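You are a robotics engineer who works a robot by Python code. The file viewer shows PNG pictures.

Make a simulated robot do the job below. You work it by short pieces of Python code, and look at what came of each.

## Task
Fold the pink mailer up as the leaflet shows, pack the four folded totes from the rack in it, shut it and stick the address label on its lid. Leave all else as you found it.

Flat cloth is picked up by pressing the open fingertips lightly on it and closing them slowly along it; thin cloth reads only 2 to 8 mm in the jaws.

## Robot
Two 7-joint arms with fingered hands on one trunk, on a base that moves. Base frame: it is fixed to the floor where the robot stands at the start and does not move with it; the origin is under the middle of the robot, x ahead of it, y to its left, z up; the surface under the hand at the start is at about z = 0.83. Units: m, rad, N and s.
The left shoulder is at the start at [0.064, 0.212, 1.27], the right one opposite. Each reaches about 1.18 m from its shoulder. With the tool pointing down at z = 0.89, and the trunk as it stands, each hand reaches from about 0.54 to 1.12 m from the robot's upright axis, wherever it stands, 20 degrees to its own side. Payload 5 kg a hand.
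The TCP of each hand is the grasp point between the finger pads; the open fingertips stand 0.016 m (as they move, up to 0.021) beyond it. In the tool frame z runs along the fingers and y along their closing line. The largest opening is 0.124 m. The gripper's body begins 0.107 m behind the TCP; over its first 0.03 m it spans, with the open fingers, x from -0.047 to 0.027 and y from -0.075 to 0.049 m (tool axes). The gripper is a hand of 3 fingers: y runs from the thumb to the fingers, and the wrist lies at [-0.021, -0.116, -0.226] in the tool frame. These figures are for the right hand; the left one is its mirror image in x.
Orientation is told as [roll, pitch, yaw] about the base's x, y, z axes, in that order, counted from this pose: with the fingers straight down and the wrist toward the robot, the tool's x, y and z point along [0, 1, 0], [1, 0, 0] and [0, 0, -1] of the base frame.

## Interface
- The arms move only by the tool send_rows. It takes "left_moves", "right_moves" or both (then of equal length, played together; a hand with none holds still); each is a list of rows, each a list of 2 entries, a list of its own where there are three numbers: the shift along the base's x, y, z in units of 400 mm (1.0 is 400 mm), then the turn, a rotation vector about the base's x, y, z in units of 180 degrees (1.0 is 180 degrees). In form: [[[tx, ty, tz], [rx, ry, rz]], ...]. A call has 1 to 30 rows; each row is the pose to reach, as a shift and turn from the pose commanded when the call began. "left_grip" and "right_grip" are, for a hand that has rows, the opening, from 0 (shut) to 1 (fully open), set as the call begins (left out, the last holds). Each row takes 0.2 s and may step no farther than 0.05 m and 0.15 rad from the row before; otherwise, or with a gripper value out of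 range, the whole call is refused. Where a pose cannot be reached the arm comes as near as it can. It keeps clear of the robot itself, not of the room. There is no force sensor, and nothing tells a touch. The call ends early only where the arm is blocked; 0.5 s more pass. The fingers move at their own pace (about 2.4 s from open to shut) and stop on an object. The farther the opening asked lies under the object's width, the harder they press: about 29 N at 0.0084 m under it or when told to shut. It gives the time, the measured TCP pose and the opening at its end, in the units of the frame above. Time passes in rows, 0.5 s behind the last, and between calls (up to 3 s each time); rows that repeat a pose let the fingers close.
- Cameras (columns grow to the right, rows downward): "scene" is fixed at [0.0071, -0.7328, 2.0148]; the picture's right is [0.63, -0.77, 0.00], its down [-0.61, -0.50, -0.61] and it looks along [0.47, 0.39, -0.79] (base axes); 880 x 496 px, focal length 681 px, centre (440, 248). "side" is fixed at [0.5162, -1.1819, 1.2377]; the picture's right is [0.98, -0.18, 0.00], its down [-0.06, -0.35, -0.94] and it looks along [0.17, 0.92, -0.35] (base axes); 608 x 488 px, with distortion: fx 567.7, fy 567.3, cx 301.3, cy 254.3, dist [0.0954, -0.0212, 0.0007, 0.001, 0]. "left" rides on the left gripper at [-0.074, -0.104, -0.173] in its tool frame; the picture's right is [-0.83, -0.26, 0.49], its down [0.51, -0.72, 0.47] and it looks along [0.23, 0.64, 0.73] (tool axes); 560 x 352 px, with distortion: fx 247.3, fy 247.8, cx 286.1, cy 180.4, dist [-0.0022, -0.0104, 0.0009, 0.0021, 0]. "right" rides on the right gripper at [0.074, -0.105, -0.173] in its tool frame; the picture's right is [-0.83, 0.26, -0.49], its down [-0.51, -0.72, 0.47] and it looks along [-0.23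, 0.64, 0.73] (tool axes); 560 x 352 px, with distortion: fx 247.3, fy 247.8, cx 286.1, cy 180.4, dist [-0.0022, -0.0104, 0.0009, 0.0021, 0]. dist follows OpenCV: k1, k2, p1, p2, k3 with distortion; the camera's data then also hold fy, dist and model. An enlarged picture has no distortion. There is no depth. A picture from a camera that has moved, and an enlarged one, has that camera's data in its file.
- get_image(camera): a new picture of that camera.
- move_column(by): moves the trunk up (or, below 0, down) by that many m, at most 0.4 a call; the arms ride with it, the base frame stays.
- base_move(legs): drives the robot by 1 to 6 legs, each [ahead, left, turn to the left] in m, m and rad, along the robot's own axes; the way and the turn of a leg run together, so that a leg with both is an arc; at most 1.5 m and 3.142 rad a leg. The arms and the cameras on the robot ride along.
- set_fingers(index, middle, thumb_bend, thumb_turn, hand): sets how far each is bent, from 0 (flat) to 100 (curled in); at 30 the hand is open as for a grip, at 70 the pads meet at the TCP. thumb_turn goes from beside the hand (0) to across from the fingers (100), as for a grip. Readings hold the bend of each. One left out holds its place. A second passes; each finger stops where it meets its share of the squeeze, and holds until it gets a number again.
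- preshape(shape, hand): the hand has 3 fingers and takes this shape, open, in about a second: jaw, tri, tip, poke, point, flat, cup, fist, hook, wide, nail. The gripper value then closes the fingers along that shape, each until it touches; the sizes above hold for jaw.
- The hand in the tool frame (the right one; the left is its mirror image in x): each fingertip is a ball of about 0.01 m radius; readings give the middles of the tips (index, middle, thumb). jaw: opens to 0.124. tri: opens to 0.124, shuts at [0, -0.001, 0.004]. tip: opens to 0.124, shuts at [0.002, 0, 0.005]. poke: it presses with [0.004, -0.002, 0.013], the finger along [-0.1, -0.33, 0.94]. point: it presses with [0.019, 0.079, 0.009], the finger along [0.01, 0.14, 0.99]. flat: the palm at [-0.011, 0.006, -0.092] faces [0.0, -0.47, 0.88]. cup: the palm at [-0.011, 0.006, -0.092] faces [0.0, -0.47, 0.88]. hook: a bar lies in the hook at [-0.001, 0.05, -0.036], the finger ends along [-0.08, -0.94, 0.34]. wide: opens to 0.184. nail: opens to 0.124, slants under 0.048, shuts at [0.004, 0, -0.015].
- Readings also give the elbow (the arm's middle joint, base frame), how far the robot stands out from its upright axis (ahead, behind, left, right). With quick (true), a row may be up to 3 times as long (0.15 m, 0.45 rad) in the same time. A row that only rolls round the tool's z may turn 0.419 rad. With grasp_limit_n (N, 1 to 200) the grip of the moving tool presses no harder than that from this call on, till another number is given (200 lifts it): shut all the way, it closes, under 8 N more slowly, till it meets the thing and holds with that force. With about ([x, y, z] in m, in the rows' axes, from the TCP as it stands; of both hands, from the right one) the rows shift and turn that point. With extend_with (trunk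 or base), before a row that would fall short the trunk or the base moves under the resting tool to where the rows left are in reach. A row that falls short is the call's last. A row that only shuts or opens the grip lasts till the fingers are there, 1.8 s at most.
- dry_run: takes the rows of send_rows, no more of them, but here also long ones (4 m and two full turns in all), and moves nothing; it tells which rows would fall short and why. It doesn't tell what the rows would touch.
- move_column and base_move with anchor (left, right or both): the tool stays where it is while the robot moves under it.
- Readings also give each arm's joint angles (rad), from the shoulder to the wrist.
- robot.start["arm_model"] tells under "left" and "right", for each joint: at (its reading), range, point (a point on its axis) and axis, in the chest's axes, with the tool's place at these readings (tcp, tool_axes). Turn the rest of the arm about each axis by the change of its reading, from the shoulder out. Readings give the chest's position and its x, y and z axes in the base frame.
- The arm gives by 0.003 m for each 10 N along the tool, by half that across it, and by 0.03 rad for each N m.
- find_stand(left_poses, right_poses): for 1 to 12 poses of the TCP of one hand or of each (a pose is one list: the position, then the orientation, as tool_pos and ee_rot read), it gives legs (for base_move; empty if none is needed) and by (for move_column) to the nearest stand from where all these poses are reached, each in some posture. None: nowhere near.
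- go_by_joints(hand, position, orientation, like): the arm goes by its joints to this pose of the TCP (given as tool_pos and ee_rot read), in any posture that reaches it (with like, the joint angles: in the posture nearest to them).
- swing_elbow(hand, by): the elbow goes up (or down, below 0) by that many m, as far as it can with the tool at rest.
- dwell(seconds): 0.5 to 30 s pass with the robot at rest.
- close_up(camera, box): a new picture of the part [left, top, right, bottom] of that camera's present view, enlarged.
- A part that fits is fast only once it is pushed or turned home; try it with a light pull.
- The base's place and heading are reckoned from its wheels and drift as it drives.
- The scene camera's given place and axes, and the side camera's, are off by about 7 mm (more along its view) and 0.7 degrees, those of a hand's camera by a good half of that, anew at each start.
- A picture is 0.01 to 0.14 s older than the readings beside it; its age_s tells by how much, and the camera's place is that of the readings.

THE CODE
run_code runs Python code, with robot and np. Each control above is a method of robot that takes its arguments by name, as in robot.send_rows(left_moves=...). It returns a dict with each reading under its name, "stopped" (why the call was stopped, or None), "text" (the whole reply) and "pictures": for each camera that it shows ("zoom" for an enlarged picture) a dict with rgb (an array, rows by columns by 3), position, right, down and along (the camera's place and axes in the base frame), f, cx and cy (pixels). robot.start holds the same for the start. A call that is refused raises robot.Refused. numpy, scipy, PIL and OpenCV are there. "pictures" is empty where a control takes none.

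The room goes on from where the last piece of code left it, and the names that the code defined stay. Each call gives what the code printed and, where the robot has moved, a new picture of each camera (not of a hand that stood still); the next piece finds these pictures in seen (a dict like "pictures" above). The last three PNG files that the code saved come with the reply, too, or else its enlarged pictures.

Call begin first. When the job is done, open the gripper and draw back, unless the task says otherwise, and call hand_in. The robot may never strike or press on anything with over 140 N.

Request:
begin()

```text
The code runs in /workdir/runs/start0.
clock: 0.0
left_tool_pos: [0.6013, 0.0112, 1.0201]
left_ee_rot: [0.0, 0.0, 0.001]
left_finger_gap: 0.1238
left_shape: jaw
left_bend: [30.0, 30.0, 30.0, 97.0]
left_fingertips: [[-0.0097, 0.0717, 0.0038], [0.0166, 0.0722, 0.0056], [0.0001, -0.0723, 0.0017]]
left_joint angles: [0.782, -0.396, -0.257, 2.26, -0.496, -2.005, -0.072]
left_elbow: [0.2491, 0.0163, 0.8695]
right_tool_pos: [0.5983, -0.5255, 1.0259]
right_ee_rot: [0.001, -0.001, 0.0]
right_finger_gap: 0.1236
right_shape: jaw
right_bend: [30.0, 30.0, 30.0, 97.0]
right_fingertips: [[0.0091, 0.0707, 0.0053], [-0.0156, 0.0718, 0.0051], [0.0, -0.0724, 0.0026]]
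right_joint angles: [0.11, 1.354, 0.426, 2.058, 1.178, -1.159, 0.426]
right_elbow: [0.0666, -0.6785, 1.1748]
trunk travel left (down, up): [-0.462, 0.102]
robot x, y, heading: [-0.003, -0.0022, 0.001]
stands out: [0.697, 0.26, 0.298, 0.766]
chest position: [0.0469, -0.0004, 1.2787]
chest axes: [[0.91, 0.0, -0.4145], [0.0, 1.0, 0.0], [0.4145, 0.0, 0.91]]
at 0 s; pictures: scene, right, left, side
```

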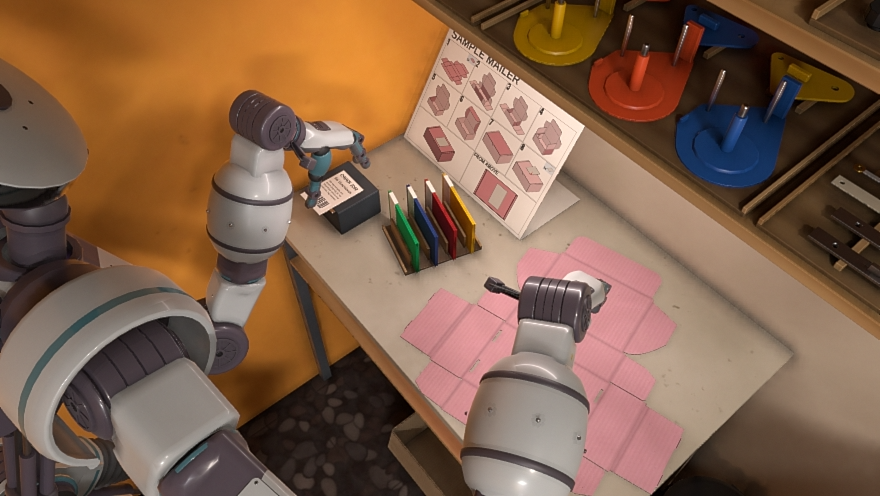

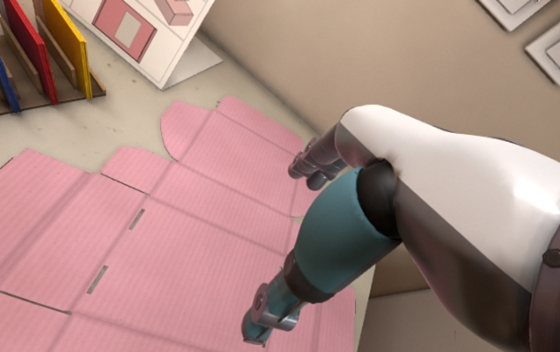

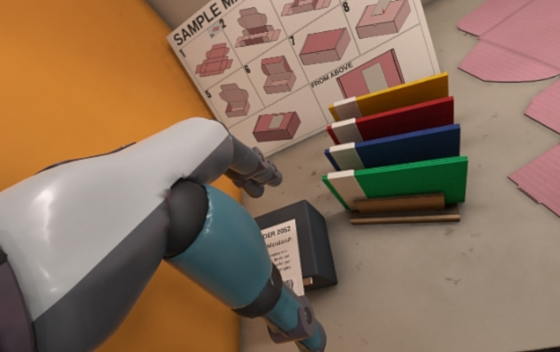

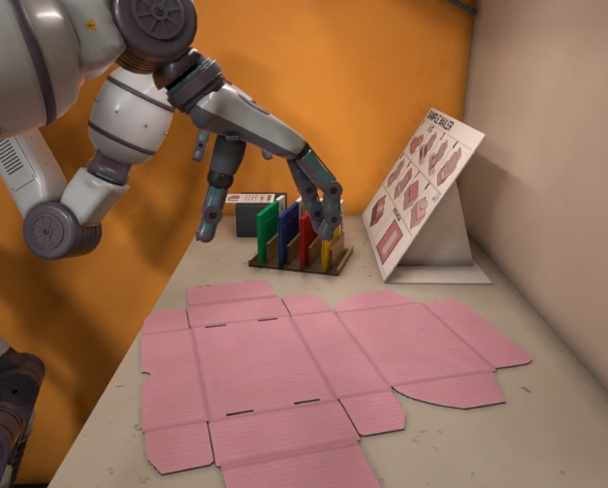

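```python
import json
print(robot.start.keys())
print(json.dumps(robot.start['arm_model'],default=str)[:3000])
r=robot.close_up(camera='scene',box=[395,20,595,245])
print(r.keys(), {k:v for k,v in r['pictures']['zoom'].items() if k!='rgb'})
from PIL import Image
Image.fromarray(r['pictures']['zoom']['rgb']).save('a.png')
r=robot.close_up(camera='left',box=[160,0,440,176])
Image.fromarray(r['pictures']['zoom']['rgb']).save('b.png')
```

```text
dict_keys(['stopped', 'text', 'clock', 'left_tool_pos', 'left_ee_rot', 'left_finger_gap', 'left_shape', 'left_bend', 'left_fingertips', 'left_joint angles', 'left_elbow', 'right_tool_pos', 'right_ee_rot', 'right_finger_gap', 'right_shape', 'right_bend', 'right_fingertips', 'right_joint angles', 'right_elbow', 'trunk travel left (down, up)', 'robot x, y, heading', 'stands out', 'chest position', 'chest axes', 'pictures', 'arm_model'])
{"left": {"at": [0.78138, -0.39689, -0.25674, 2.2602, -0.49567, -2.00469, -0.07208], "range": [[-1.15192, 2.96706], [-0.40143, 2.56563], [-2.56563, 2.56563], [0.03491, 2.51327], [-2.86234, 2.86234], [-2.00713, 2.00713], [-3.00197, 3.00197]], "point": [[0.02, 0.1279, 0.0], [0.02, 0.2117, 0.0], [0.1132, 0.1563, -0.094], [0.3529, 0.0184, -0.2863], [0.394, 0.0116, -0.1466], [0.413, 0.0311, 0.1525], [0.4613, 0.0312, 0.1262]], "axis": [[0.0, -1.0, 0.0], [0.71, 0.0, 0.7042], [-0.6495, 0.3865, 0.6548], [-0.4435, -0.8921, 0.0866], [-0.0634, -0.0652, -0.9959], [0.035, -0.9974, 0.0631], [-0.8783, -0.0006, 0.4781]], "slides": [false, false, false, false, false, false, false], "tcp": [0.6117, 0.0099, -0.0049], "tool_axes": [[-0.0006, 1.0, 0.0002], [0.9104, 0.0005, 0.4138], [0.4138, 0.0004, -0.9104]]}, "right": {"at": [0.10996, 1.3542, 0.42499, 2.05827, 1.17757, -1.1589, 0.42673], "range": [[-1.15192, 2.96706], [-0.40143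, 2.56563], [-2.56563, 2.56563], [0.03491, 2.51327], [-2.86234, 2.86234], [-2.00713, 2.00713], [-3.00197, 3.00197]], "point": [[0.02, -0.128, 0.0], [0.02, -0.2117, 0.0], [0.0234, -0.3519, -0.0307], [0.0622, -0.6821, -0.0842], [0.1834, -0.661, -0.006], [0.4086, -0.5472, 0.1568], [0.457, -0.5472, 0.1305]], "axis": [[0.0, -1.0, 0.0], [-0.994, 0.0, -0.1097], [0.0236, -0.9767, -0.2135], [-0.5075, -0.1957, 0.8392], [0.75, 0.3792, 0.542], [0.1974, -0.9103, 0.3638], [0.8787, -0.0001, -0.4773]], "slides": [false, false, false, false, false, false, false], "tcp": [0.6075, -0.5258, -0.0004], "tool_axes": [[0.0001, 1.0, -0.0001], [0.91, -0.0001, 0.4145], [0.4145, -0.0001, -0.91]]}}
dict_keys(['stopped', 'text', '2.20 times; it has an f, cx and cy of its own', 'pictures']) {'position': array([ 0.0071, -0.7328,  2.0148]), 'right': array([ 0.633 , -0.7742,  0.    ]), 'down': array([-0.6137, -0.5018, -0.6096]), 'along': array([ 0.4719,  0.3859, -0.7927]), 'f': 1502.1, 'cx': 318.8, 'cy': 502.6, 'age_s': 0.024}
at 0 s; pictures: a.png, b.png
```

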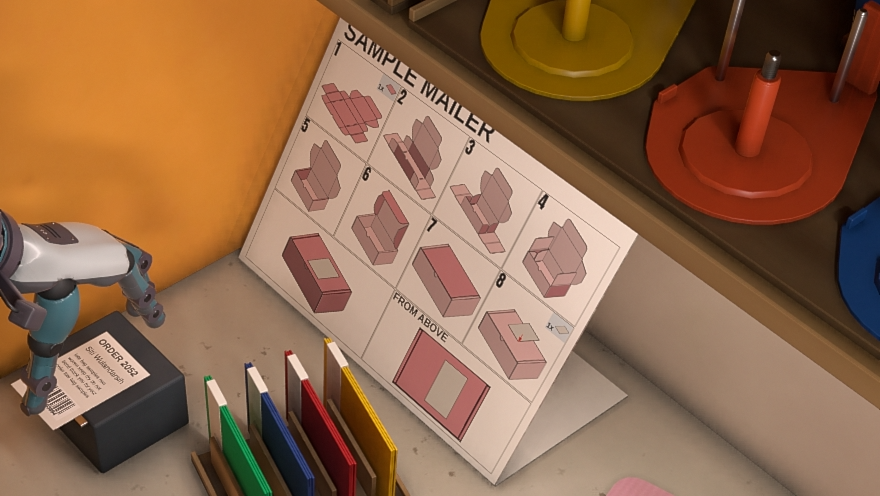

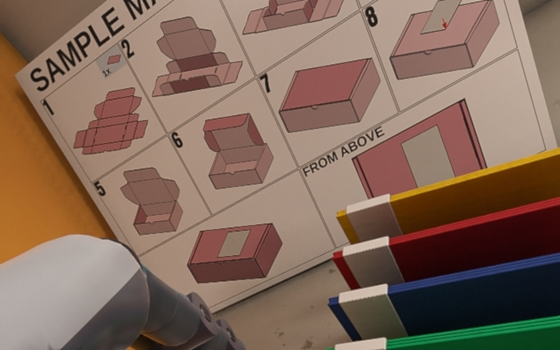

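```python
def zoom(cam,box,name):
    r=robot.close_up(camera=cam,box=box)
    p=r['pictures']['zoom']
    Image.fromarray(p['rgb']).save(name)
    return p
zoom('scene',[430,40,540,130],'a.png')
zoom('scene',[480,80,590,200],'b.png')
zoom('scene',[410,75,520,175],'c.png');
```

```text
at 0 s; pictures: a.png, b.png, c.png
```

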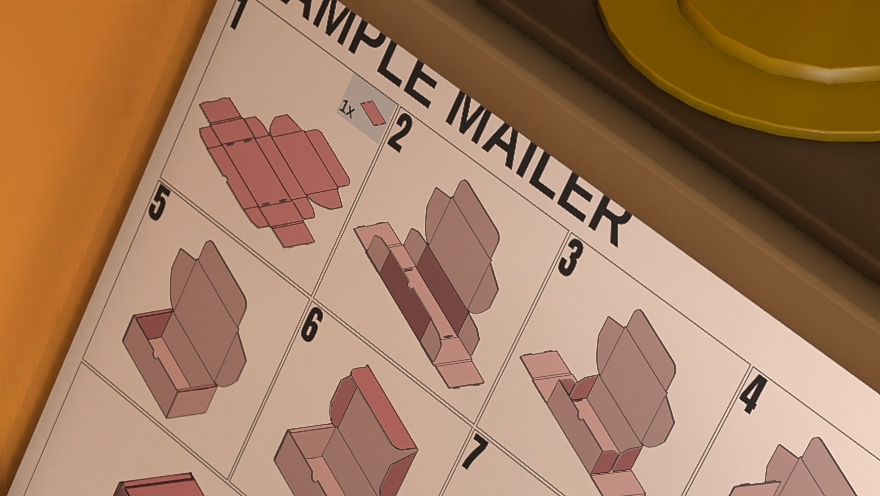

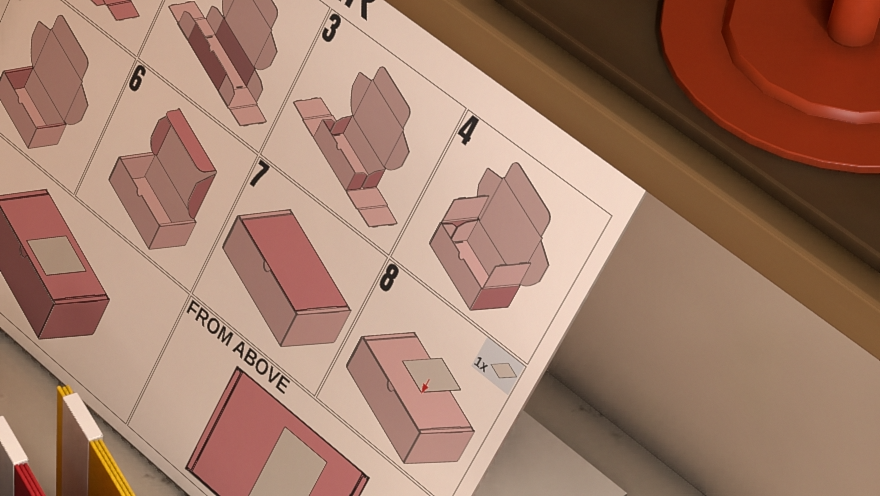

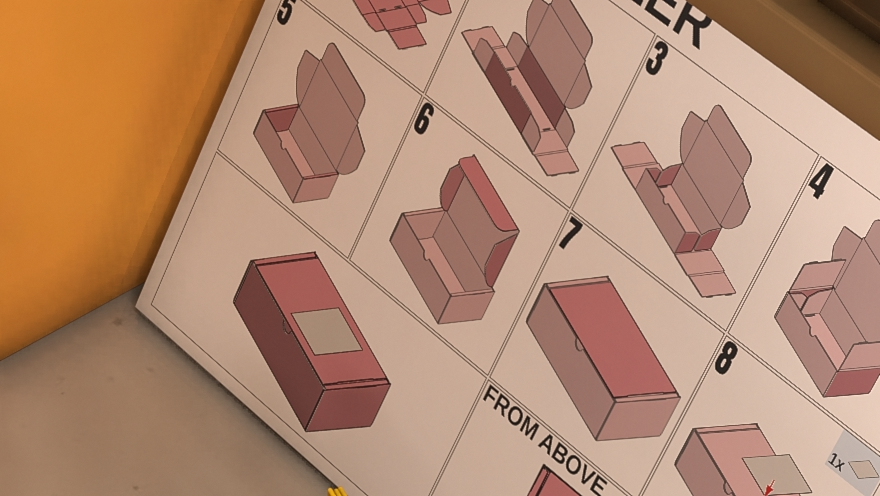

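```python
import time
for c in ['scene','side','left','right']:
    p=robot.start['pictures'][c]
    print(c,{k:v for k,v in p.items() if k!='rgb'})
zoom('side',[120,250,550,488],'a.png')
zoom('scene',[280,150,500,290],'b.png')
zoom('side',[200,160,400,300],'c.png');
```

```text
scene {'position': array([ 0.0071, -0.7328,  2.0148]), 'right': array([ 0.633 , -0.7742,  0.    ]), 'down': array([-0.6137, -0.5018, -0.6096]), 'along': array([ 0.4719,  0.3859, -0.7927]), 'f': 681.4, 'cx': 440.0, 'cy': 248.0, 'age_s': 0.024}
side {'position': array([ 0.5162, -1.1819,  1.2377]), 'right': array([ 0.9835, -0.1808,  0.    ]), 'down': array([-0.0635, -0.3453, -0.9363]), 'along': array([ 0.1693,  0.9209, -0.3511]), 'f': 567.7, 'cx': 301.3, 'cy': 254.3, 'fy': 567.3, 'dist': array([ 0.0954, -0.0212,  0.0007,  0.001 ,  0.    ]), 'model': 'radial', 'age_s': 0.025}
left {'position': array([ 0.4953, -0.0639,  1.1915]), 'right': array([-0.2628, -0.8296, -0.4926]), 'down': array([-0.7216,  0.508 , -0.4705]), 'along': array([ 0.6405,  0.2318, -0.7321]), 'f': 247.3, 'cx': 286.1, 'cy': 180.4, 'fy': 247.8, 'dist': array([-0.0022, -0.0104,  0.0009,  0.0021,  0.    ]), 'model': 'radial', 'age_s': 0.048}
right {'position': array([ 0.4949, -0.4507,  1.1984]), 'right': array([ 0.2619, -0.8295,  0.4932]), 'down': array([-0.722 , -0.5075, -0.4702]), 'along': array([ 0.6404, -0.233 , -0.7319]), 'f': 247.3, 'cx': 286.1, 'cy': 180.4, 'fy': 247.8, 'dist': array([-0.0022, -0.0104,  0.0009,  0.0021,  0.    ]), 'model': 'radial', 'age_s': 0.03}
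at 0 s; pictures: a.png, b.png, c.png
```

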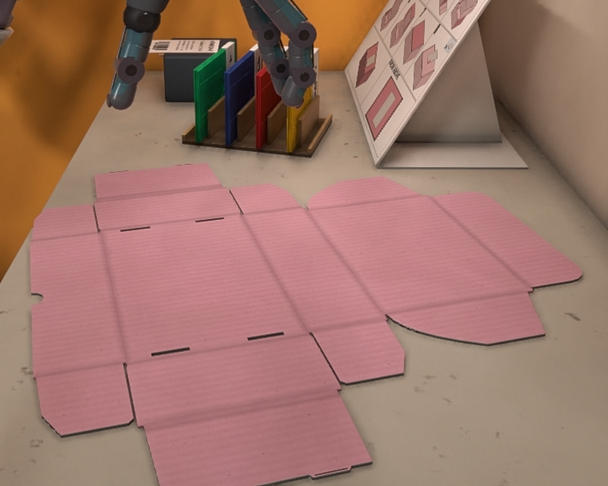

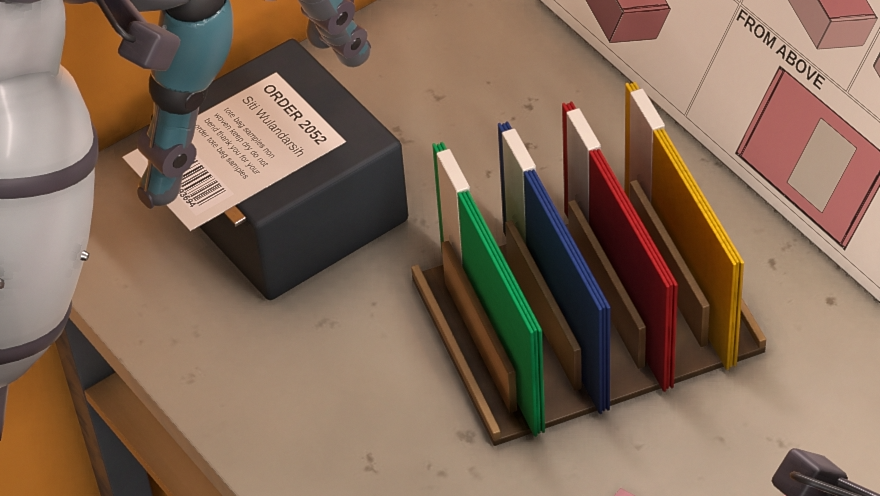

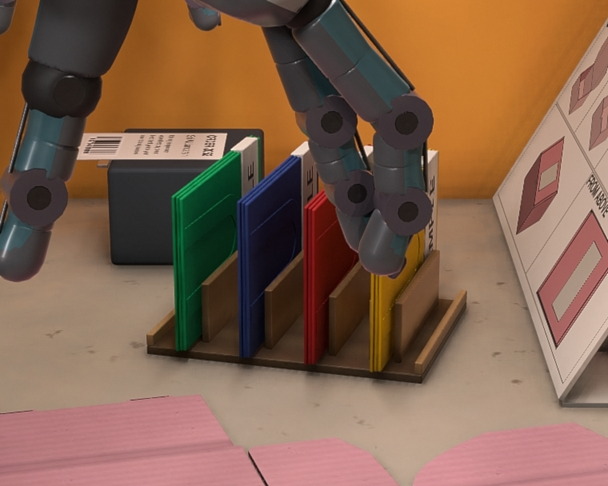

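```python
lib = r'''
import numpy as np, cv2, time
from PIL import Image, ImageDraw
from scipy.spatial.transform import Rotation as Rot, Slerp
np.set_printoptions(precision=4,suppress=True,linewidth=160)
R0=np.array([[0,1,0],[1,0,0],[0,0,-1.]]).T
def rpy2R(r): return Rot.from_euler('xyz',r).as_matrix()@R0
def R2rpy(R): return Rot.from_matrix(R@R0.T).as_euler('xyz')
def RD(r=0,p=0,y=0): return rpy2R(np.radians([r,p,y]))
def rot(ax,deg):
    ax={'x':[1,0,0],'y':[0,1,0],'z':[0,0,1]}.get(ax,ax) if isinstance(ax,str) else ax
    ax=np.array(ax,float); return Rot.from_rotvec(ax/np.linalg.norm(ax)*np.radians(deg)).as_matrix()
A=lambda *a: np.array(a,float)
def unit(v): v=np.array(v,float); return v/np.linalg.norm(v)
def upd(r):
    for k,v in r.items():
        if k not in('pictures','text'): S[k]=v
    for k,v in r.get('pictures',{}).items(): PIC[k]=v
    return r
def meas(h): return np.array(S[h+'_tool_pos']), rpy2R(S[h+'_ee_rot'])
def sync(h=None):
    for k in ([h] if h else ['left','right']): CMD[k]=meas(k)
def tips(h):
    p,R=meas(h); return np.array([p+R@np.array(t) for t in S[h+'_fingertips']])
def st(h=None):
    for k in ([h] if h else ['left','right']):
        p,R=meas(k)
        print(k,'pos',p,'rpy',np.degrees(S[k+'_ee_rot']).round(1),'gap',S.get(k+'_finger_gap'),'err mm',((p-CMD[k][0])*1000).round(1),'deg',np.degrees(Rot.from_matrix(R@CMD[k][1].T).as_rotvec()).round(1),'bend',S.get(k+'_bend'))
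        print('   q',S[k+'_joint angles'],'elb',S[k+'_elbow'],'tips',tips(k).round(4).tolist())
def interp(p0,R0_,p1,R1,n):
    rv=Rot.from_matrix(R1@R0_.T).as_rotvec()
    return [(p0+(p1-p0)*t, Rot.from_rotvec(rv*t).as_matrix()@R0_) for t in np.arange(1,n+1)/n]
def nsteps(p0,Ra,p1,Rb,step,astep):
    return max(1,int(np.ceil(np.linalg.norm(p1-p0)/step-1e-6)),int(np.ceil(Rot.from_matrix(Rb@Ra.T).magnitude()/astep-1e-6)))
def torows(h,poses):
    p0,Ra=CMD[h]
    return [[((p-p0)/0.4).tolist(),(Rot.from_matrix(R@Ra.T).as_rotvec()/np.pi).tolist()] for p,R in poses]
def play(left=None,right=None,lg=None,rg=None,verbose=True,**kw):
    P={'left':left,'right':right}; P={k:list(v) for k,v in P.items() if v is not None}
    n=max(len(v) for v in P.values())
    for k in P: P[k]+= [P[k][-1]]*(n-len(P[k]))
    r=None
    for i in range(0,n,30):
        a=dict(kw)
        for k in P: a[k+'_moves']=torows(k,P[k][i:i+30])
        if i==0:
            if lg is not None: a['left_grip']=float(lg)
            if rg is not None: a['right_grip']=float(rg)
        r=upd(robot.send_rows(**a))
        for k in P: CMD[k]=(P[k][i:i+30][-1][0].copy(),P[k][i:i+30][-1][1].copy())
        if r['stopped']:
            print('STOPPED',r['stopped']); print(r['text'][:600])
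            for k in P: sync(k)
            return r
    return r
def path(h,wps,step=0.03,astep=0.1,start=None):
    p0,Ra=start if start is not None else CMD[h]; out=[]
    for w in wps:
        if isinstance(w,tuple): p1,Rb=w
        else: p1,Rb=w,None
        p1=p0 if p1 is None else np.array(p1,float); Rb=Ra if Rb is None else Rb
        out+=interp(p0,Ra,p1,Rb,nsteps(p0,Ra,p1,Rb,step,astep)); p0,Ra=p1,Rb
    return out
def go(h,*wps,step=0.03,astep=0.1,g=None,hold=0,**kw):
    P=path(h,wps,step,astep); P+= [P[-1]]*hold
    return play(**{h:P,('lg' if h=='left' else 'rg'):g},**kw)
def rel(h,d,**kw): return go(h,CMD[h][0]+np.array(d,float),**kw)
def grip(h,g,n=1,**kw): return play(**{h:[CMD[h]]*n,('lg' if h=='left' else 'rg'):g},**kw)
def dry(h,*wps):
    P=path(h,wps,0.2,0.5)
    r=robot.dry_run(**{h+'_moves':torows(h,P)}); print(r['text']); return r
def gbj(h,p,R,like=None):
    a=dict(hand=h,position=[float(x) for x in p],orientation=[float(x) for x in R2rpy(R)])
    if like is not None: a['like']=[float(x) for x in like]
    r=upd(robot.go_by_joints(**a))
    if r['stopped']: print('STOPPED',r['stopped']); sync(h)
    else: CMD[h]=(np.array(p,float),R.copy())
    return r
def img(cam):
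    r=robot.get_image(camera=cam); PIC[cam]=r['pictures'][cam]; PIC[cam]['cam']=cam; return PIC[cam]
def zoom(cam,box,name=None):
    r=robot.close_up(camera=cam,box=[int(b) for b in box]); p=r['pictures']['zoom']; p['cam']=cam
    if name: Image.fromarray(p['rgb']).save(name)
    return p
def camK(c):
    K=np.array([[c['f'],0,c['cx']],[0,c.get('fy',c['f']),c['cy']],[0,0,1.]])
    d=np.array(c.get('dist',np.zeros(5)),float)
    Rc=np.array([c['right'],c['down'],c['along']]); pos=np.array(c['position'])
    cor=COR.get(c.get('cam'))
    if cor is not None:   # correction in the camera's own axes
        pos=pos+Rc.T@cor[:3]; Rc=Rot.from_rotvec(cor[3:6]).as_matrix()@Rc
    return K,d,Rc,pos
def proj(c,P):
    K,d,Rc,pos=camK(c); P=np.atleast_2d(np.array(P,float)); X=(P-pos)@Rc.T
    return cv2.projectPoints(X,np.zeros(3),np.zeros(3),K,d)[0].reshape(-1,2)
def ray(c,uv):
    K,d,Rc,pos=camK(c); n=cv2.undistortPoints(np.array(uv,float).reshape(-1,1,2),K,d).reshape(-1,2)
    D=np.c_[n,np.ones(len(n))]@Rc; return pos,D/np.linalg.norm(D,axis=1)[:,None]
def onz(c,uv,z,ax=2):
    o,D=ray(c,uv); return (o+D*((z-o[ax])/D[:,ax])[:,None]).squeeze()
def tri(*obs):
    M=np.zeros((3,3)); b=np.zeros(3); L=[]
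    for c,uv in obs:
        o,D=ray(c,uv); D=D[0]; Q=np.eye(3)-np.outer(D,D); M+=Q; b+=Q@o; L.append((o,Q))
    x=np.linalg.solve(M,b); return x,[round(float(np.linalg.norm(Q@(x-o))*1000),1) for o,Q in L]
def zoomat(cam,P,half,name=None):
    c=img(cam); u=proj(c,P)[0]; H,W=c['rgb'].shape[:2]; hh=half*H/W
    x0=np.clip(u[0]-half,0,W-2*half); y0=np.clip(u[1]-hh,0,H-2*hh)
    return zoom(cam,[x0,y0,x0+2*half,y0+2*hh],name)
def ortho(c,x0,x1,y0,y1,z,res=0.001,name=None,grid=0.05):
    xs=np.arange(x1,x0,-res); ys=np.arange(y1,y0,-res)
    X,Y=np.meshgrid(xs,ys,indexing='ij'); P=np.c_[X.ravel(),Y.ravel(),np.full(X.size,z)]
    uv=proj(c,P).reshape(len(xs),len(ys),2).astype(np.float32)
    o=cv2.remap(np.ascontiguousarray(c['rgb']),uv[...,0],uv[...,1],cv2.INTER_CUBIC)
    if grid:
        for x in np.arange(np.ceil(x0/grid)*grid,x1,grid):
            r=int(round((x1-x)/res)); cv2.line(o,(0,r),(8,r),(0,255,255),1); cv2.putText(o,'%.2f'%x,(10,r+4),0,0.4,(0,255,255),1)
            for y in np.arange(np.ceil(y0/grid)*grid,y1,grid): cv2.circle(o,(int(round((y1-y)/res)),r),1,(0,120,255),-1)
        for y in np.arange(np.ceil(y0/grid)*grid,y1,grid):
            r=int(round((y1-y)/res)); cv2.line(o,(r,0),(r,8),(0,255,255),1); cv2.putText(o,'%.2f'%y,(r-18,20),0,0.4,(0,255,255),1)
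    if name: Image.fromarray(o).save(name)
    return o
'''
open('lib.py','w').write(lib)
S={};PIC={};CMD={};COR={}
exec(lib)
upd(robot.start); sync(); st()
r=dry('right',A(0.55,-0.80,1.10))
print(r.keys())
```

```text
left pos [0.6013 0.0112 1.0201] rpy [0.  0.  0.1] gap 0.1238 err mm [0. 0. 0.] deg [0. 0. 0.] bend [30.0, 30.0, 30.0, 97.0]
   q [0.782, -0.396, -0.257, 2.26, -0.496, -2.005, -0.072] elb [0.2491, 0.0163, 0.8695] tips [[0.673, 0.0016, 1.0163], [0.6735, 0.0279, 1.0145], [0.529, 0.0112, 1.0184]]
right pos [ 0.5983 -0.5255  1.0259] rpy [ 0.1 -0.1  0. ] gap 0.1236 err mm [0. 0. 0.] deg [0. 0. 0.] bend [30.0, 30.0, 30.0, 97.0]
   q [0.11, 1.354, 0.426, 2.058, 1.178, -1.159, 0.426] elb [0.0666, -0.6785, 1.1748] tips [[0.669, -0.5164, 1.0207], [0.6701, -0.5411, 1.0209], [0.5259, -0.5255, 1.0232]]
every row is in reach
right fingertips at the last pose, as now bent (base frame): [[0.622, -0.791, 1.096], [0.623, -0.816, 1.095], [0.479, -0.8, 1.098]]
dict_keys(['stopped', 'text', 'every row is in reach', 'right fingertips at the last pose, as now bent (base frame)', 'pictures'])
at 0 s; pictures: scene, side
```

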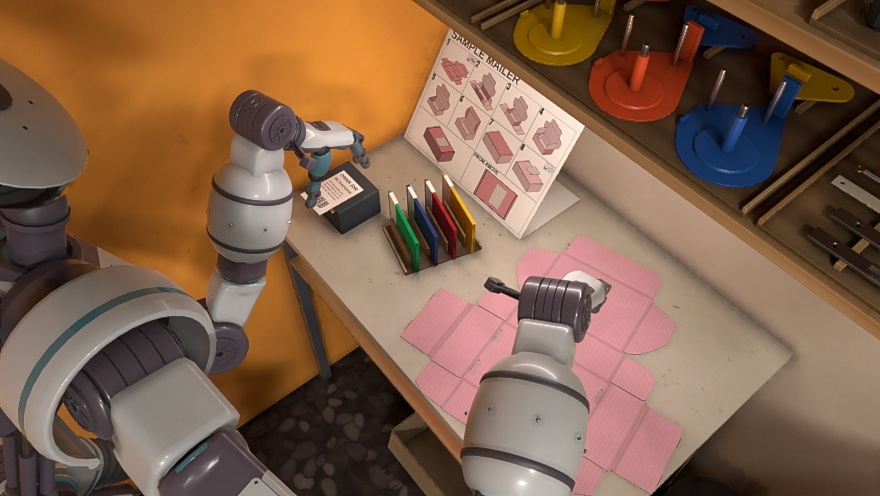

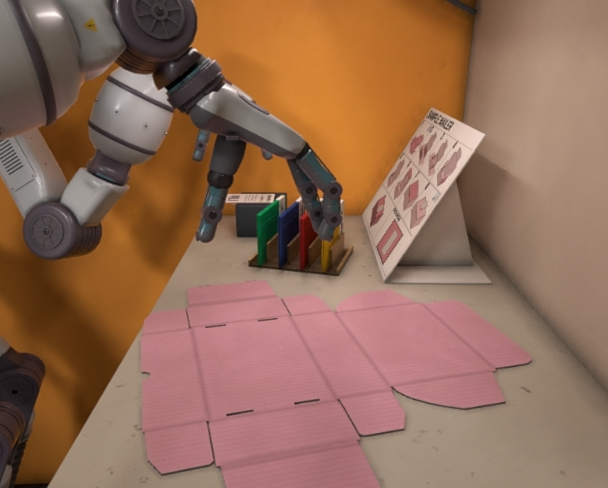

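```python
go('right',A(0.50,-0.82,1.05)); st('right')
c=img('scene')
ortho(c,0.35,1.15,-0.95,0.2,0.83,0.001,'a.png');
```

```text
right pos [ 0.4993 -0.8204  1.0511] rpy [ 0.1 -0.1  0.1] gap 0.1238 err mm [-0.7 -0.4  1.1] deg [ 0.1 -0.1  0.1] bend [30.0, 30.0, 30.0, 97.0]
   q [0.042, 1.143, 0.904, 1.553, 1.358, -1.403, -0.353] elb [0.0196, -0.6589, 1.1026] tips [[0.57, -0.8111, 1.046], [0.5711, -0.8358, 1.0461], [0.4269, -0.8205, 1.0484]]
at 3 s; pictures: scene, right, side, a.png
```

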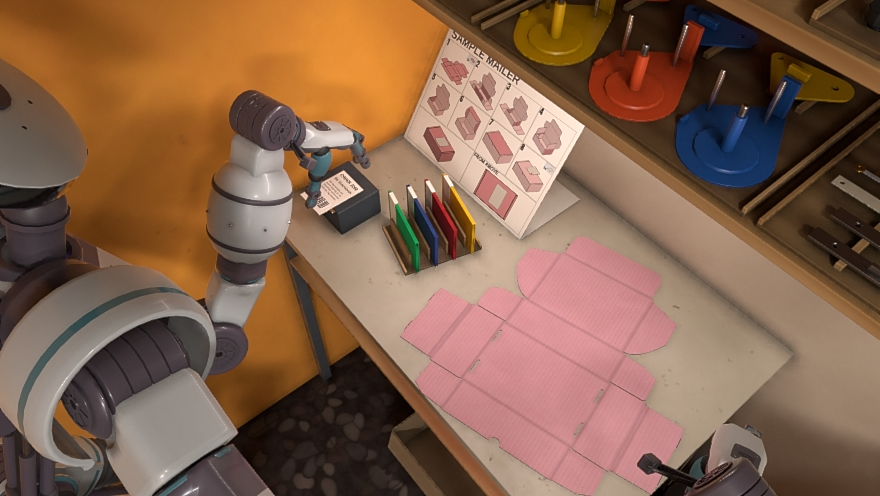

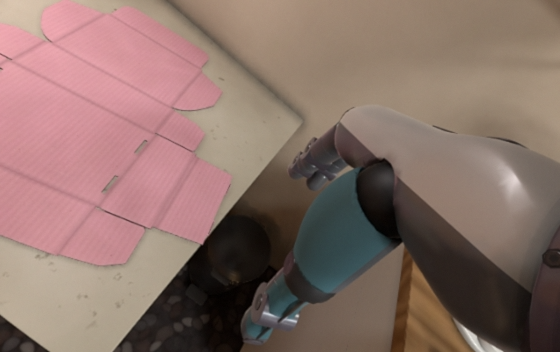

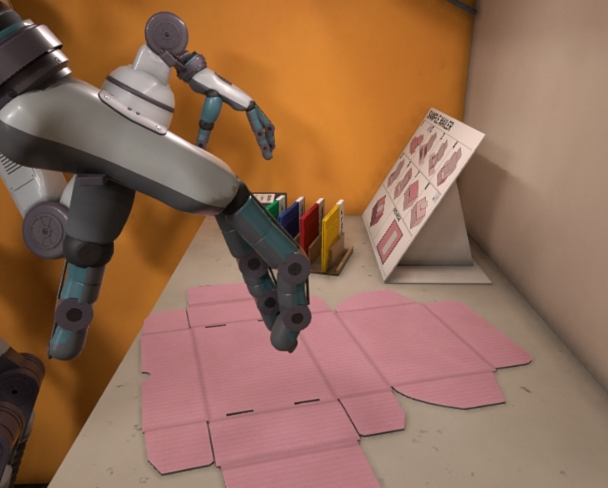

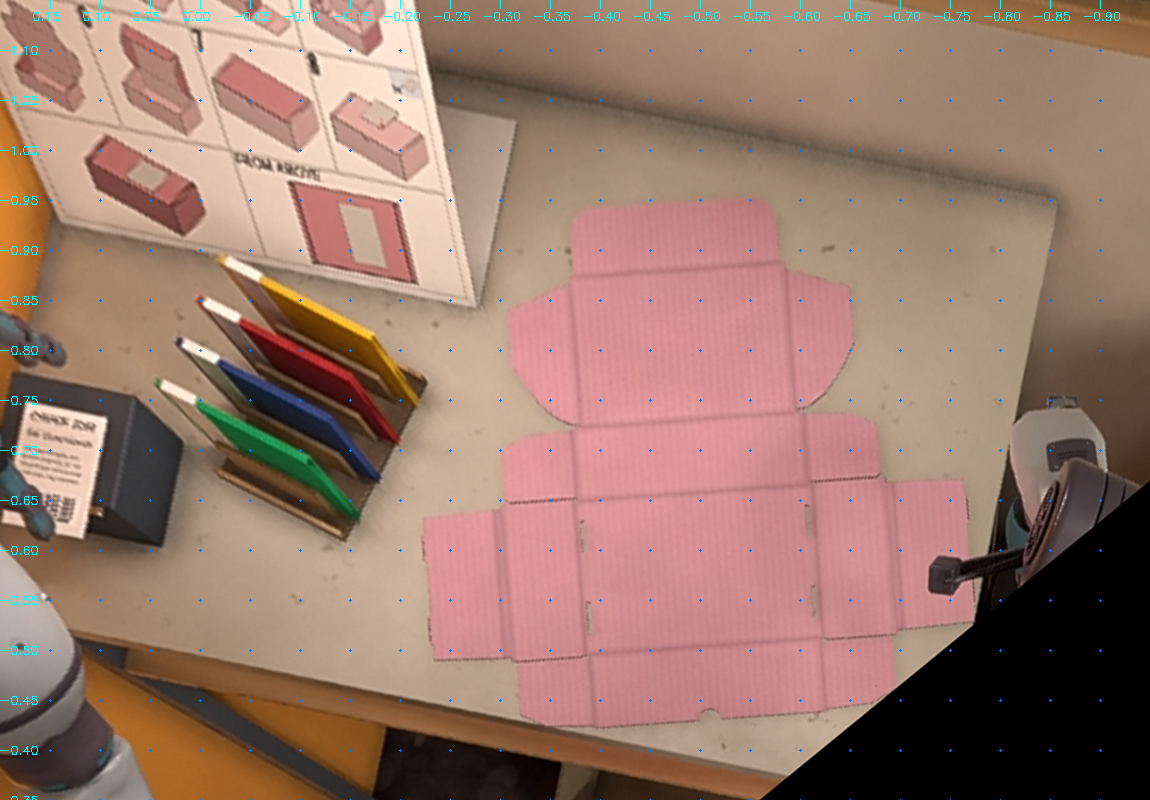

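```python
zoom('side',[130,380,260,484],'a.png')
zoom('side',[320,340,540,488],'b.png')
zoom('right',[60,120,260,280],'c.png');
```

```text
at 3 s; pictures: a.png, b.png, c.png
```

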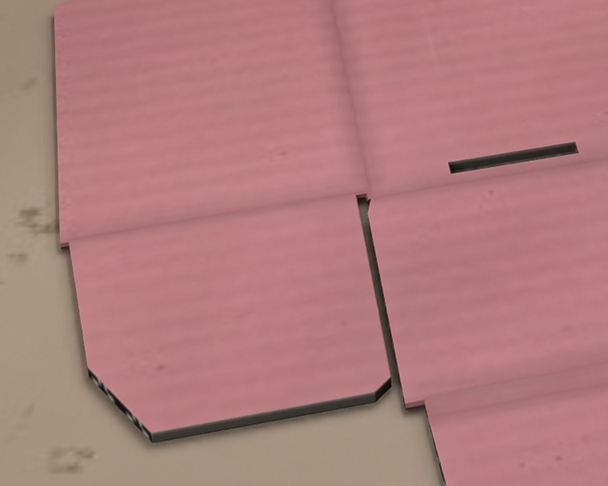

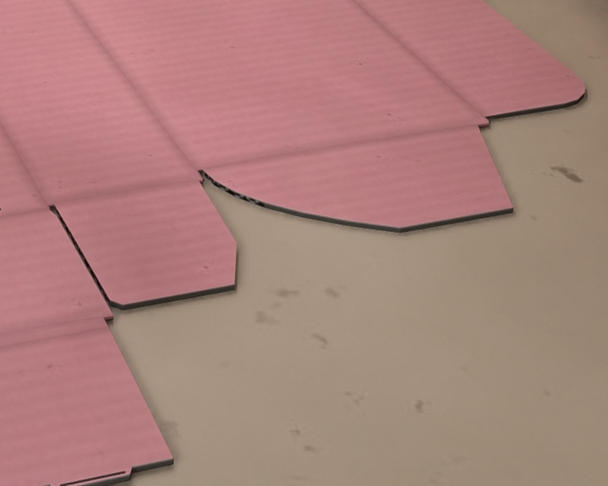

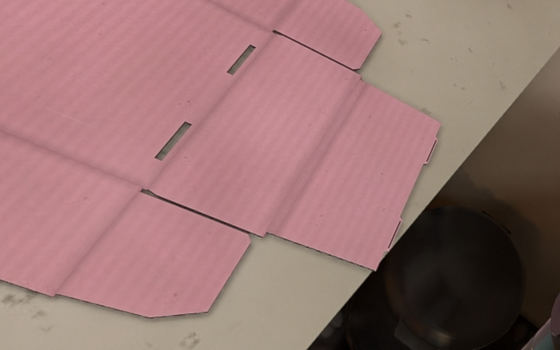

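```python
lib2=r'''
from scipy.optimize import least_squares
AM=robot.start['arm_model']
def chest():
    return np.array(S['chest position']), np.array(S['chest axes']).T
def fk(h,q,ch=None,allp=False):
    m=AM[h]; pts=np.array(m['point']); ax=np.array(m['axis']); ax=ax/np.linalg.norm(ax,axis=1)[:,None]
    Rt=np.eye(3); t=np.zeros(3); J=[];AX=[]
    for i in range(7):
        J.append(Rt@pts[i]+t); AX.append(Rt@ax[i])
        Ri=Rot.from_rotvec(ax[i]*(q[i]-m['at'][i])).as_matrix()
        t=Rt@(pts[i]-Ri@pts[i])+t; Rt=Rt@Ri
    p=Rt@np.array(m['tcp'])+t; R=Rt@np.array(m['tool_axes']).T
    cp,cR=ch if ch is not None else chest()
    if allp: return cp+cR@p,cR@R,np.array(J)@cR.T+cp,np.array(AX)@cR.T
    return cp+cR@p,cR@R
def ik(h,p,R,q0=None,ch=None,w=0.002):
    q0=np.array(S[h+'_joint angles'] if q0 is None else q0,float); rg=np.array(AM[h]['range'])
    lo,hi=rg[:,0]+0.02,rg[:,1]-0.02; q0=np.clip(q0,lo+1e-4,hi-1e-4)
    def f(q):
        a,b=fk(h,q,ch); return np.r_[a-p,0.3*Rot.from_matrix(b@R.T).as_rotvec(),w*(q-q0)]
    s=least_squares(f,q0,bounds=(lo,hi),max_nfev=60); e=f(s.x)
    return s.x,np.linalg.norm(e[:3]),np.linalg.norm(e[3:6])/0.3
def iks(h,p,R,ch=None,n=16,seed=0):
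    rng=np.random.default_rng(seed); rg=np.array(AM[h]['range']); out=[]
    for i in range(n):
        q,e,ea=ik(h,p,R,rng.uniform(rg[:,0],rg[:,1]),ch,w=1e-4)
        if e<0.002 and ea<0.01:
            out.append((float(np.min(np.minimum(q-rg[:,0],rg[:,1]-q))),q,fk(h,q,ch,True)[2][3]))
    return sorted(out,key=lambda a:-a[0])
'''
open('lib2.py','w').write(lib2); exec(lib2)
for h in['left','right']:
    p,R,J,AX=fk(h,S[h+'_joint angles'],allp=True); print(p,np.degrees(R2rpy(R)),'\n',J)
r=dry('right',(A(0.35,-0.75,1.10),RD(0,25,-50)))
```

```text
[0.6005 0.0091 1.0204] [ 0.0537 -0.0182 -0.0443] 
 [[0.0638 0.1271 1.2709]
 [0.0638 0.2109 1.2709]
 [0.1095 0.1556 1.1466]
 [0.2475 0.0181 0.8718]
 [0.343  0.0111 0.9818]
 [0.4847 0.0303 1.2459]
 [0.5178 0.0304 1.202 ]]
[ 0.5001 -0.8211  1.0504] [ 0.1526 -0.1409 -0.0108] 
 [[ 0.0638 -0.1288  1.2708]
 [ 0.0638 -0.2125  1.2708]
 [ 0.0415 -0.3431  1.2155]
 [ 0.0197 -0.6594  1.1022]
 [ 0.132  -0.7402  1.1481]
 [ 0.3837 -0.8431  1.2756]
 [ 0.417  -0.843   1.2317]]
every row is in reach
right fingertips at the last pose, as now bent (base frame): [[0.398, -0.793, 1.066], [0.379, -0.809, 1.065], [0.308, -0.7, 1.128]]
at 3 s; pictures: scene, side
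```

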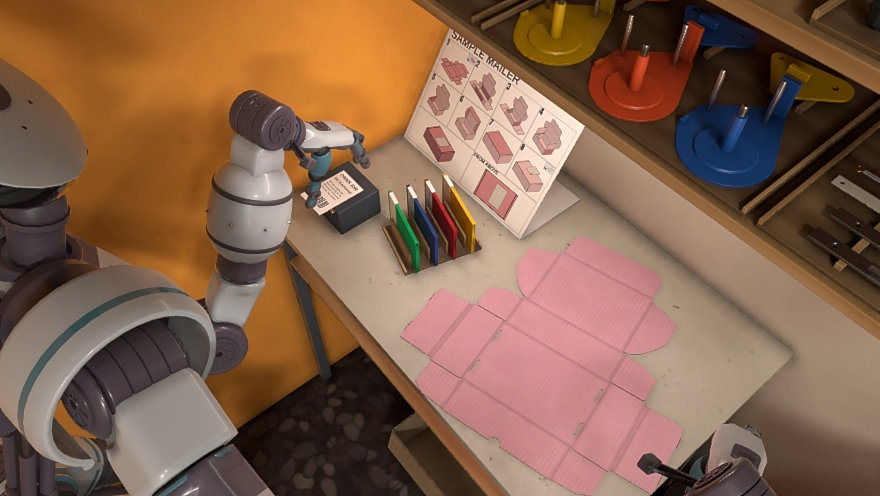

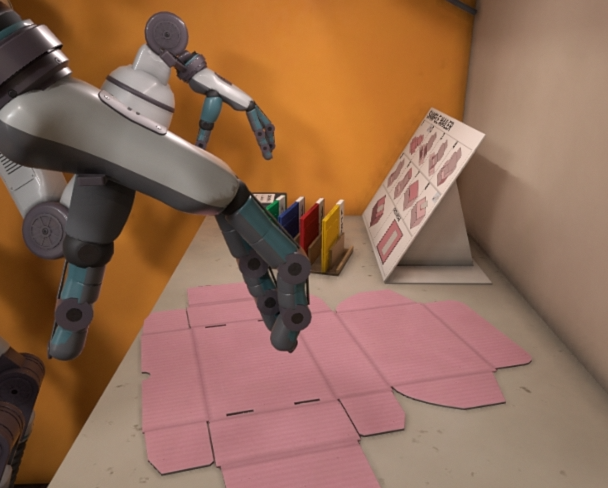

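```python
go('right',(A(0.30,-0.78,1.10),RD(0,25,-50))); st('right')
c=img('right'); ortho(c,-0.6,1.0,-1.6,0.2,0.0,0.002,'a.png',grid=0.2);
```

```text
right pos [ 0.3007 -0.7813  1.0985] rpy [ -0.1  25.  -50. ] gap 0.1238 err mm [ 0.7 -1.3 -1.5] deg [-0.1  0.1  0.1] bend [30.0, 30.0, 30.0, 97.0]
   q [-0.422, 1.07, 1.41, 1.827, 1.22, -1.934, 0.538] elb [-0.0815, -0.6479, 1.1326] tips [[0.3474, -0.8228, 1.0638], [0.3292, -0.8395, 1.0636], [0.2578, -0.7302, 1.1267]]
at 5 s; pictures: scene, right, side, a.png
```

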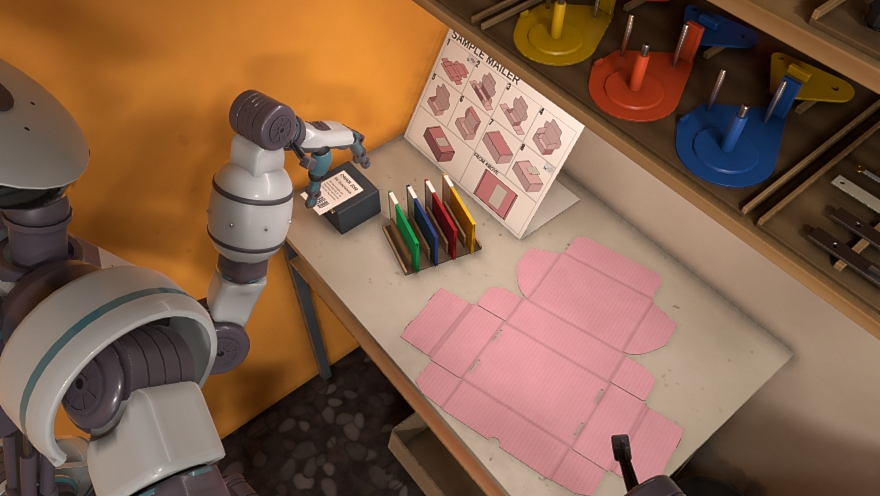

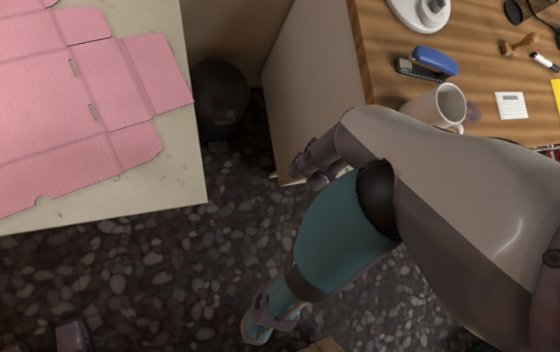

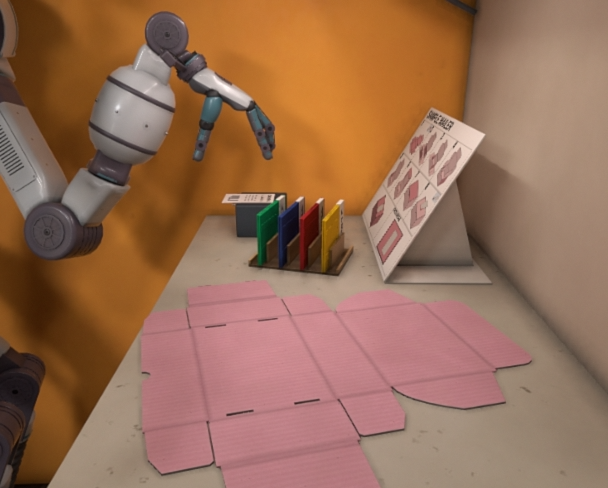

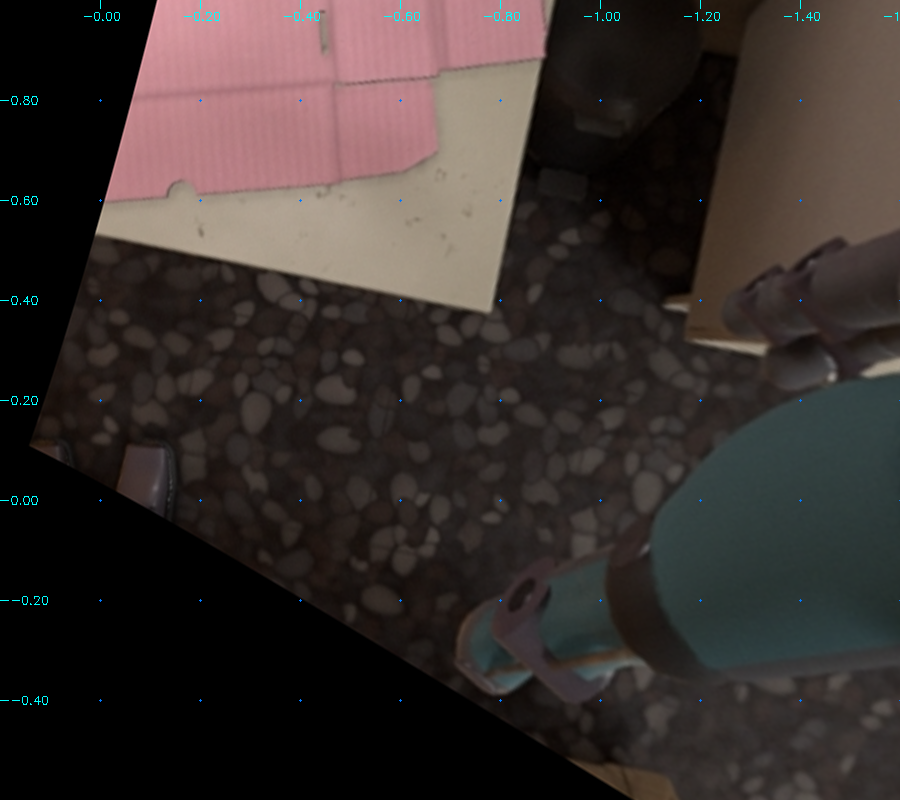

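```python
cp,cR=chest(); print(cp,cR,S['robot x, y, heading'])
t=time.time()
for bx in [-0.08,-0.18,-0.28]:
  ch=(cp+A(bx,-0.5,0),cR)
  print('base x',bx)
  for pos in [(0.58,-0.62,0.87),(0.45,-0.52,0.86),(0.75,-0.55,0.9)]:
    s=''
    for yaw in [-45,0,45,90,135]:
      for pit in [20,0,-40]:
        o=iks('right',A(*pos),RD(0,pit,yaw),ch,n=3)
        s+='%4.1f '%o[0][0] if o else '  -  '
      s+='|'
    print(pos,s)
print(time.time()-t)
```

```text
[0.0466 0.0002 1.277 ] [[ 0.9087 -0.0001  0.4175]
 [ 0.0001  1.     -0.0001]
 [-0.4175  0.0001  0.9087]] [-0.003, -0.0022, 0.001]
base x -0.08
(0.58, -0.62, 0.87)  0.0  0.0  0.0 |  -   0.2  0.1 |  -    -    -  | 0.1  0.0  0.0 | 0.2  0.4  0.0 |
(0.45, -0.52, 0.86)  0.0  0.0  0.0 | 0.1  0.2  0.1 |  -   0.2  0.1 | 0.0  0.0  0.0 | 0.0  0.0  0.0 |
(0.75, -0.55, 0.9)  0.0  0.4  0.1 | 0.0  0.0  0.0 | 0.0  0.0  0.1 | 0.0  0.0  0.1 | 0.5  0.0   -  |
base x -0.18
(0.58, -0.62, 0.87)  0.0  0.0  0.1 |  -   0.1  0.0 |  -    -   0.3 | 0.0  0.0  0.0 | 0.1  0.2   -  |
(0.45, -0.52, 0.86)  0.0  0.0  0.0 | 0.0  0.1  0.2 |  -   0.1  0.0 | 0.0  0.0  0.0 | 0.1  0.0  0.0 |
(0.75, -0.55, 0.9)  0.1  0.1  0.3 | 0.2  0.1  0.0 | 0.0  0.0  0.5 | 0.0  0.1   -  | 0.1   -    -  |
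base x -0.28
(0.58, -0.62, 0.87)  0.0  0.2  0.3 | 0.0  0.0  0.0 | 0.0  0.0  0.3 | 0.0  0.1  0.1 | 0.0  0.3   -  |
(0.45, -0.52, 0.86)  0.0  0.0  0.1 | 0.0  0.2  0.2 |  -   0.1  0.2 | 0.0  0.0  0.0 | 0.1  0.0  0.0 |
(0.75, -0.55, 0.9)   -   0.4  0.3 |  -   0.2  0.0 |  -   0.2  0.1 |  -    -    -  |  -    -    -  |
25.518035650253296
at 5 s; pictures: none, as the robot has not moved
```

```python
go('right',(A(0.60,-0.36,1.08),RD(0,0,0)))
go('left',A(0.64,0.05,1.07))
r=upd(robot.base_move(legs=[[-0.17,0,0],[0,-0.48,0]])); print(r['text']); sync()
```

```text
clock: 17.8
left_tool_pos: [0.4484, -0.2062, 1.0337]
left_ee_rot: [0.0, -0.012, 0.001]
left_finger_gap: 0.1238
left_shape: jaw
left_bend: [30.0, 30.0, 30.0, 97.0]
left_fingertips: [[-0.0097, 0.0717, 0.0038], [0.0166, 0.0722, 0.0056], [0.0001, -0.0723, 0.0017]]
left_joint angles: [0.827, -0.403, -0.209, 2.246, -0.487, -2.009, -0.106]
left_elbow: [0.1017, -0.2124, 0.8815]
right_tool_pos: [0.4341, -0.59, 1.0789]
right_ee_rot: [0.001, -0.002, -0.001]
right_finger_gap: 0.1239
right_shape: jaw
right_bend: [30.0, 30.0, 30.0, 97.0]
right_fingertips: [[0.0091, 0.0707, 0.0053], [-0.0156, 0.0718, 0.0051], [0.0, -0.0724, 0.0026]]
right_joint angles: [-0.562, 1.716, 1.038, 2.271, 1.15, -1.134, 0.946]
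right_elbow: [-0.0059, -0.9095, 1.3091]
trunk travel left (down, up): [-0.462, 0.102]
robot x, y, heading: [-0.1661, -0.2292, 0.005]
stands out: [0.71, 0.26, 0.298, 0.766]
chest position: [-0.1211, -0.2307, 1.2772]
chest axes: [[0.9103, 0.0012, -0.4139], [-0.0014, 1.0, 0.0], [0.4139, 0.0006, 0.9103]]
stopped in leg 2: the robot was blocked (the scanner: something stands in the base's way); the commanded pose is now the measured one
at 18 s; pictures: scene, right, left, side
```

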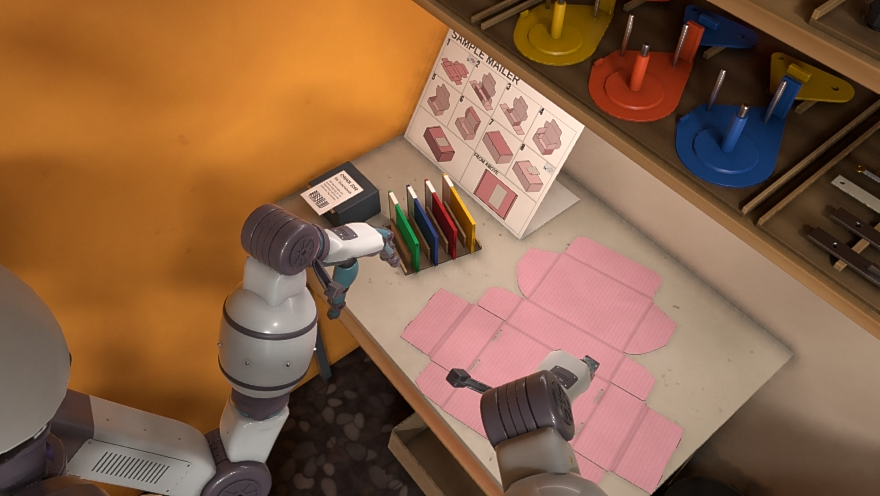

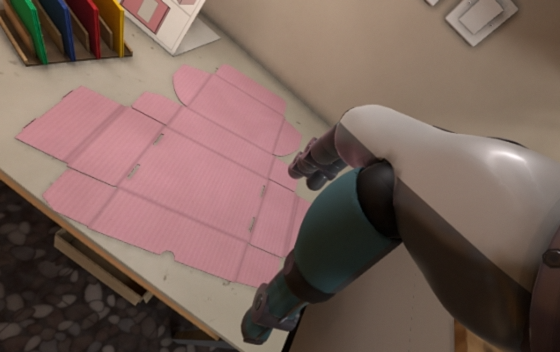

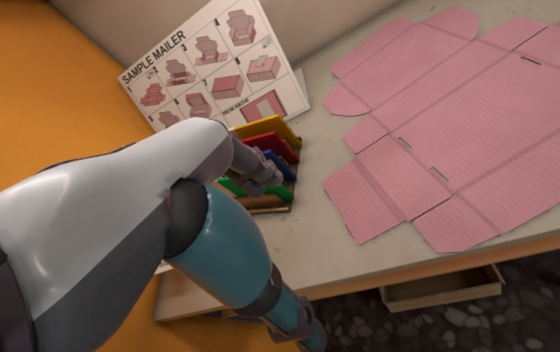

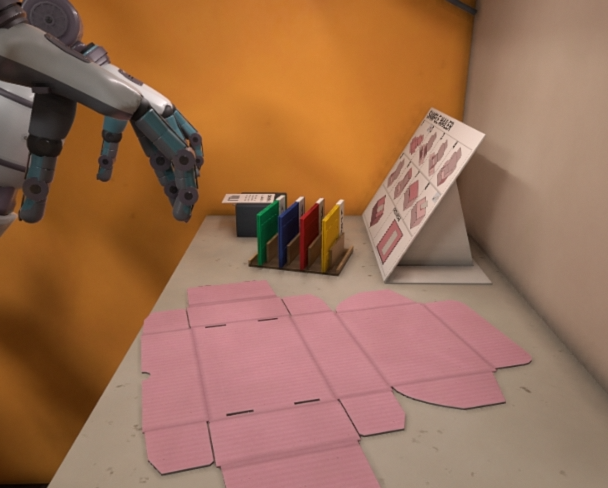

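```python
r=dry('right',(A(0.25,-0.90,1.10),RD(0,0,-45)),(A(0.0,-1.0,1.08),RD(0,28,-90)))
```

```text
every row is in reach
right fingertips at the last pose, as now bent (base frame): [[0.009, -1.061, 1.044], [-0.016, -1.061, 1.043], [0.0, -0.936, 1.113]]
at 18 s; pictures: scene, side
```

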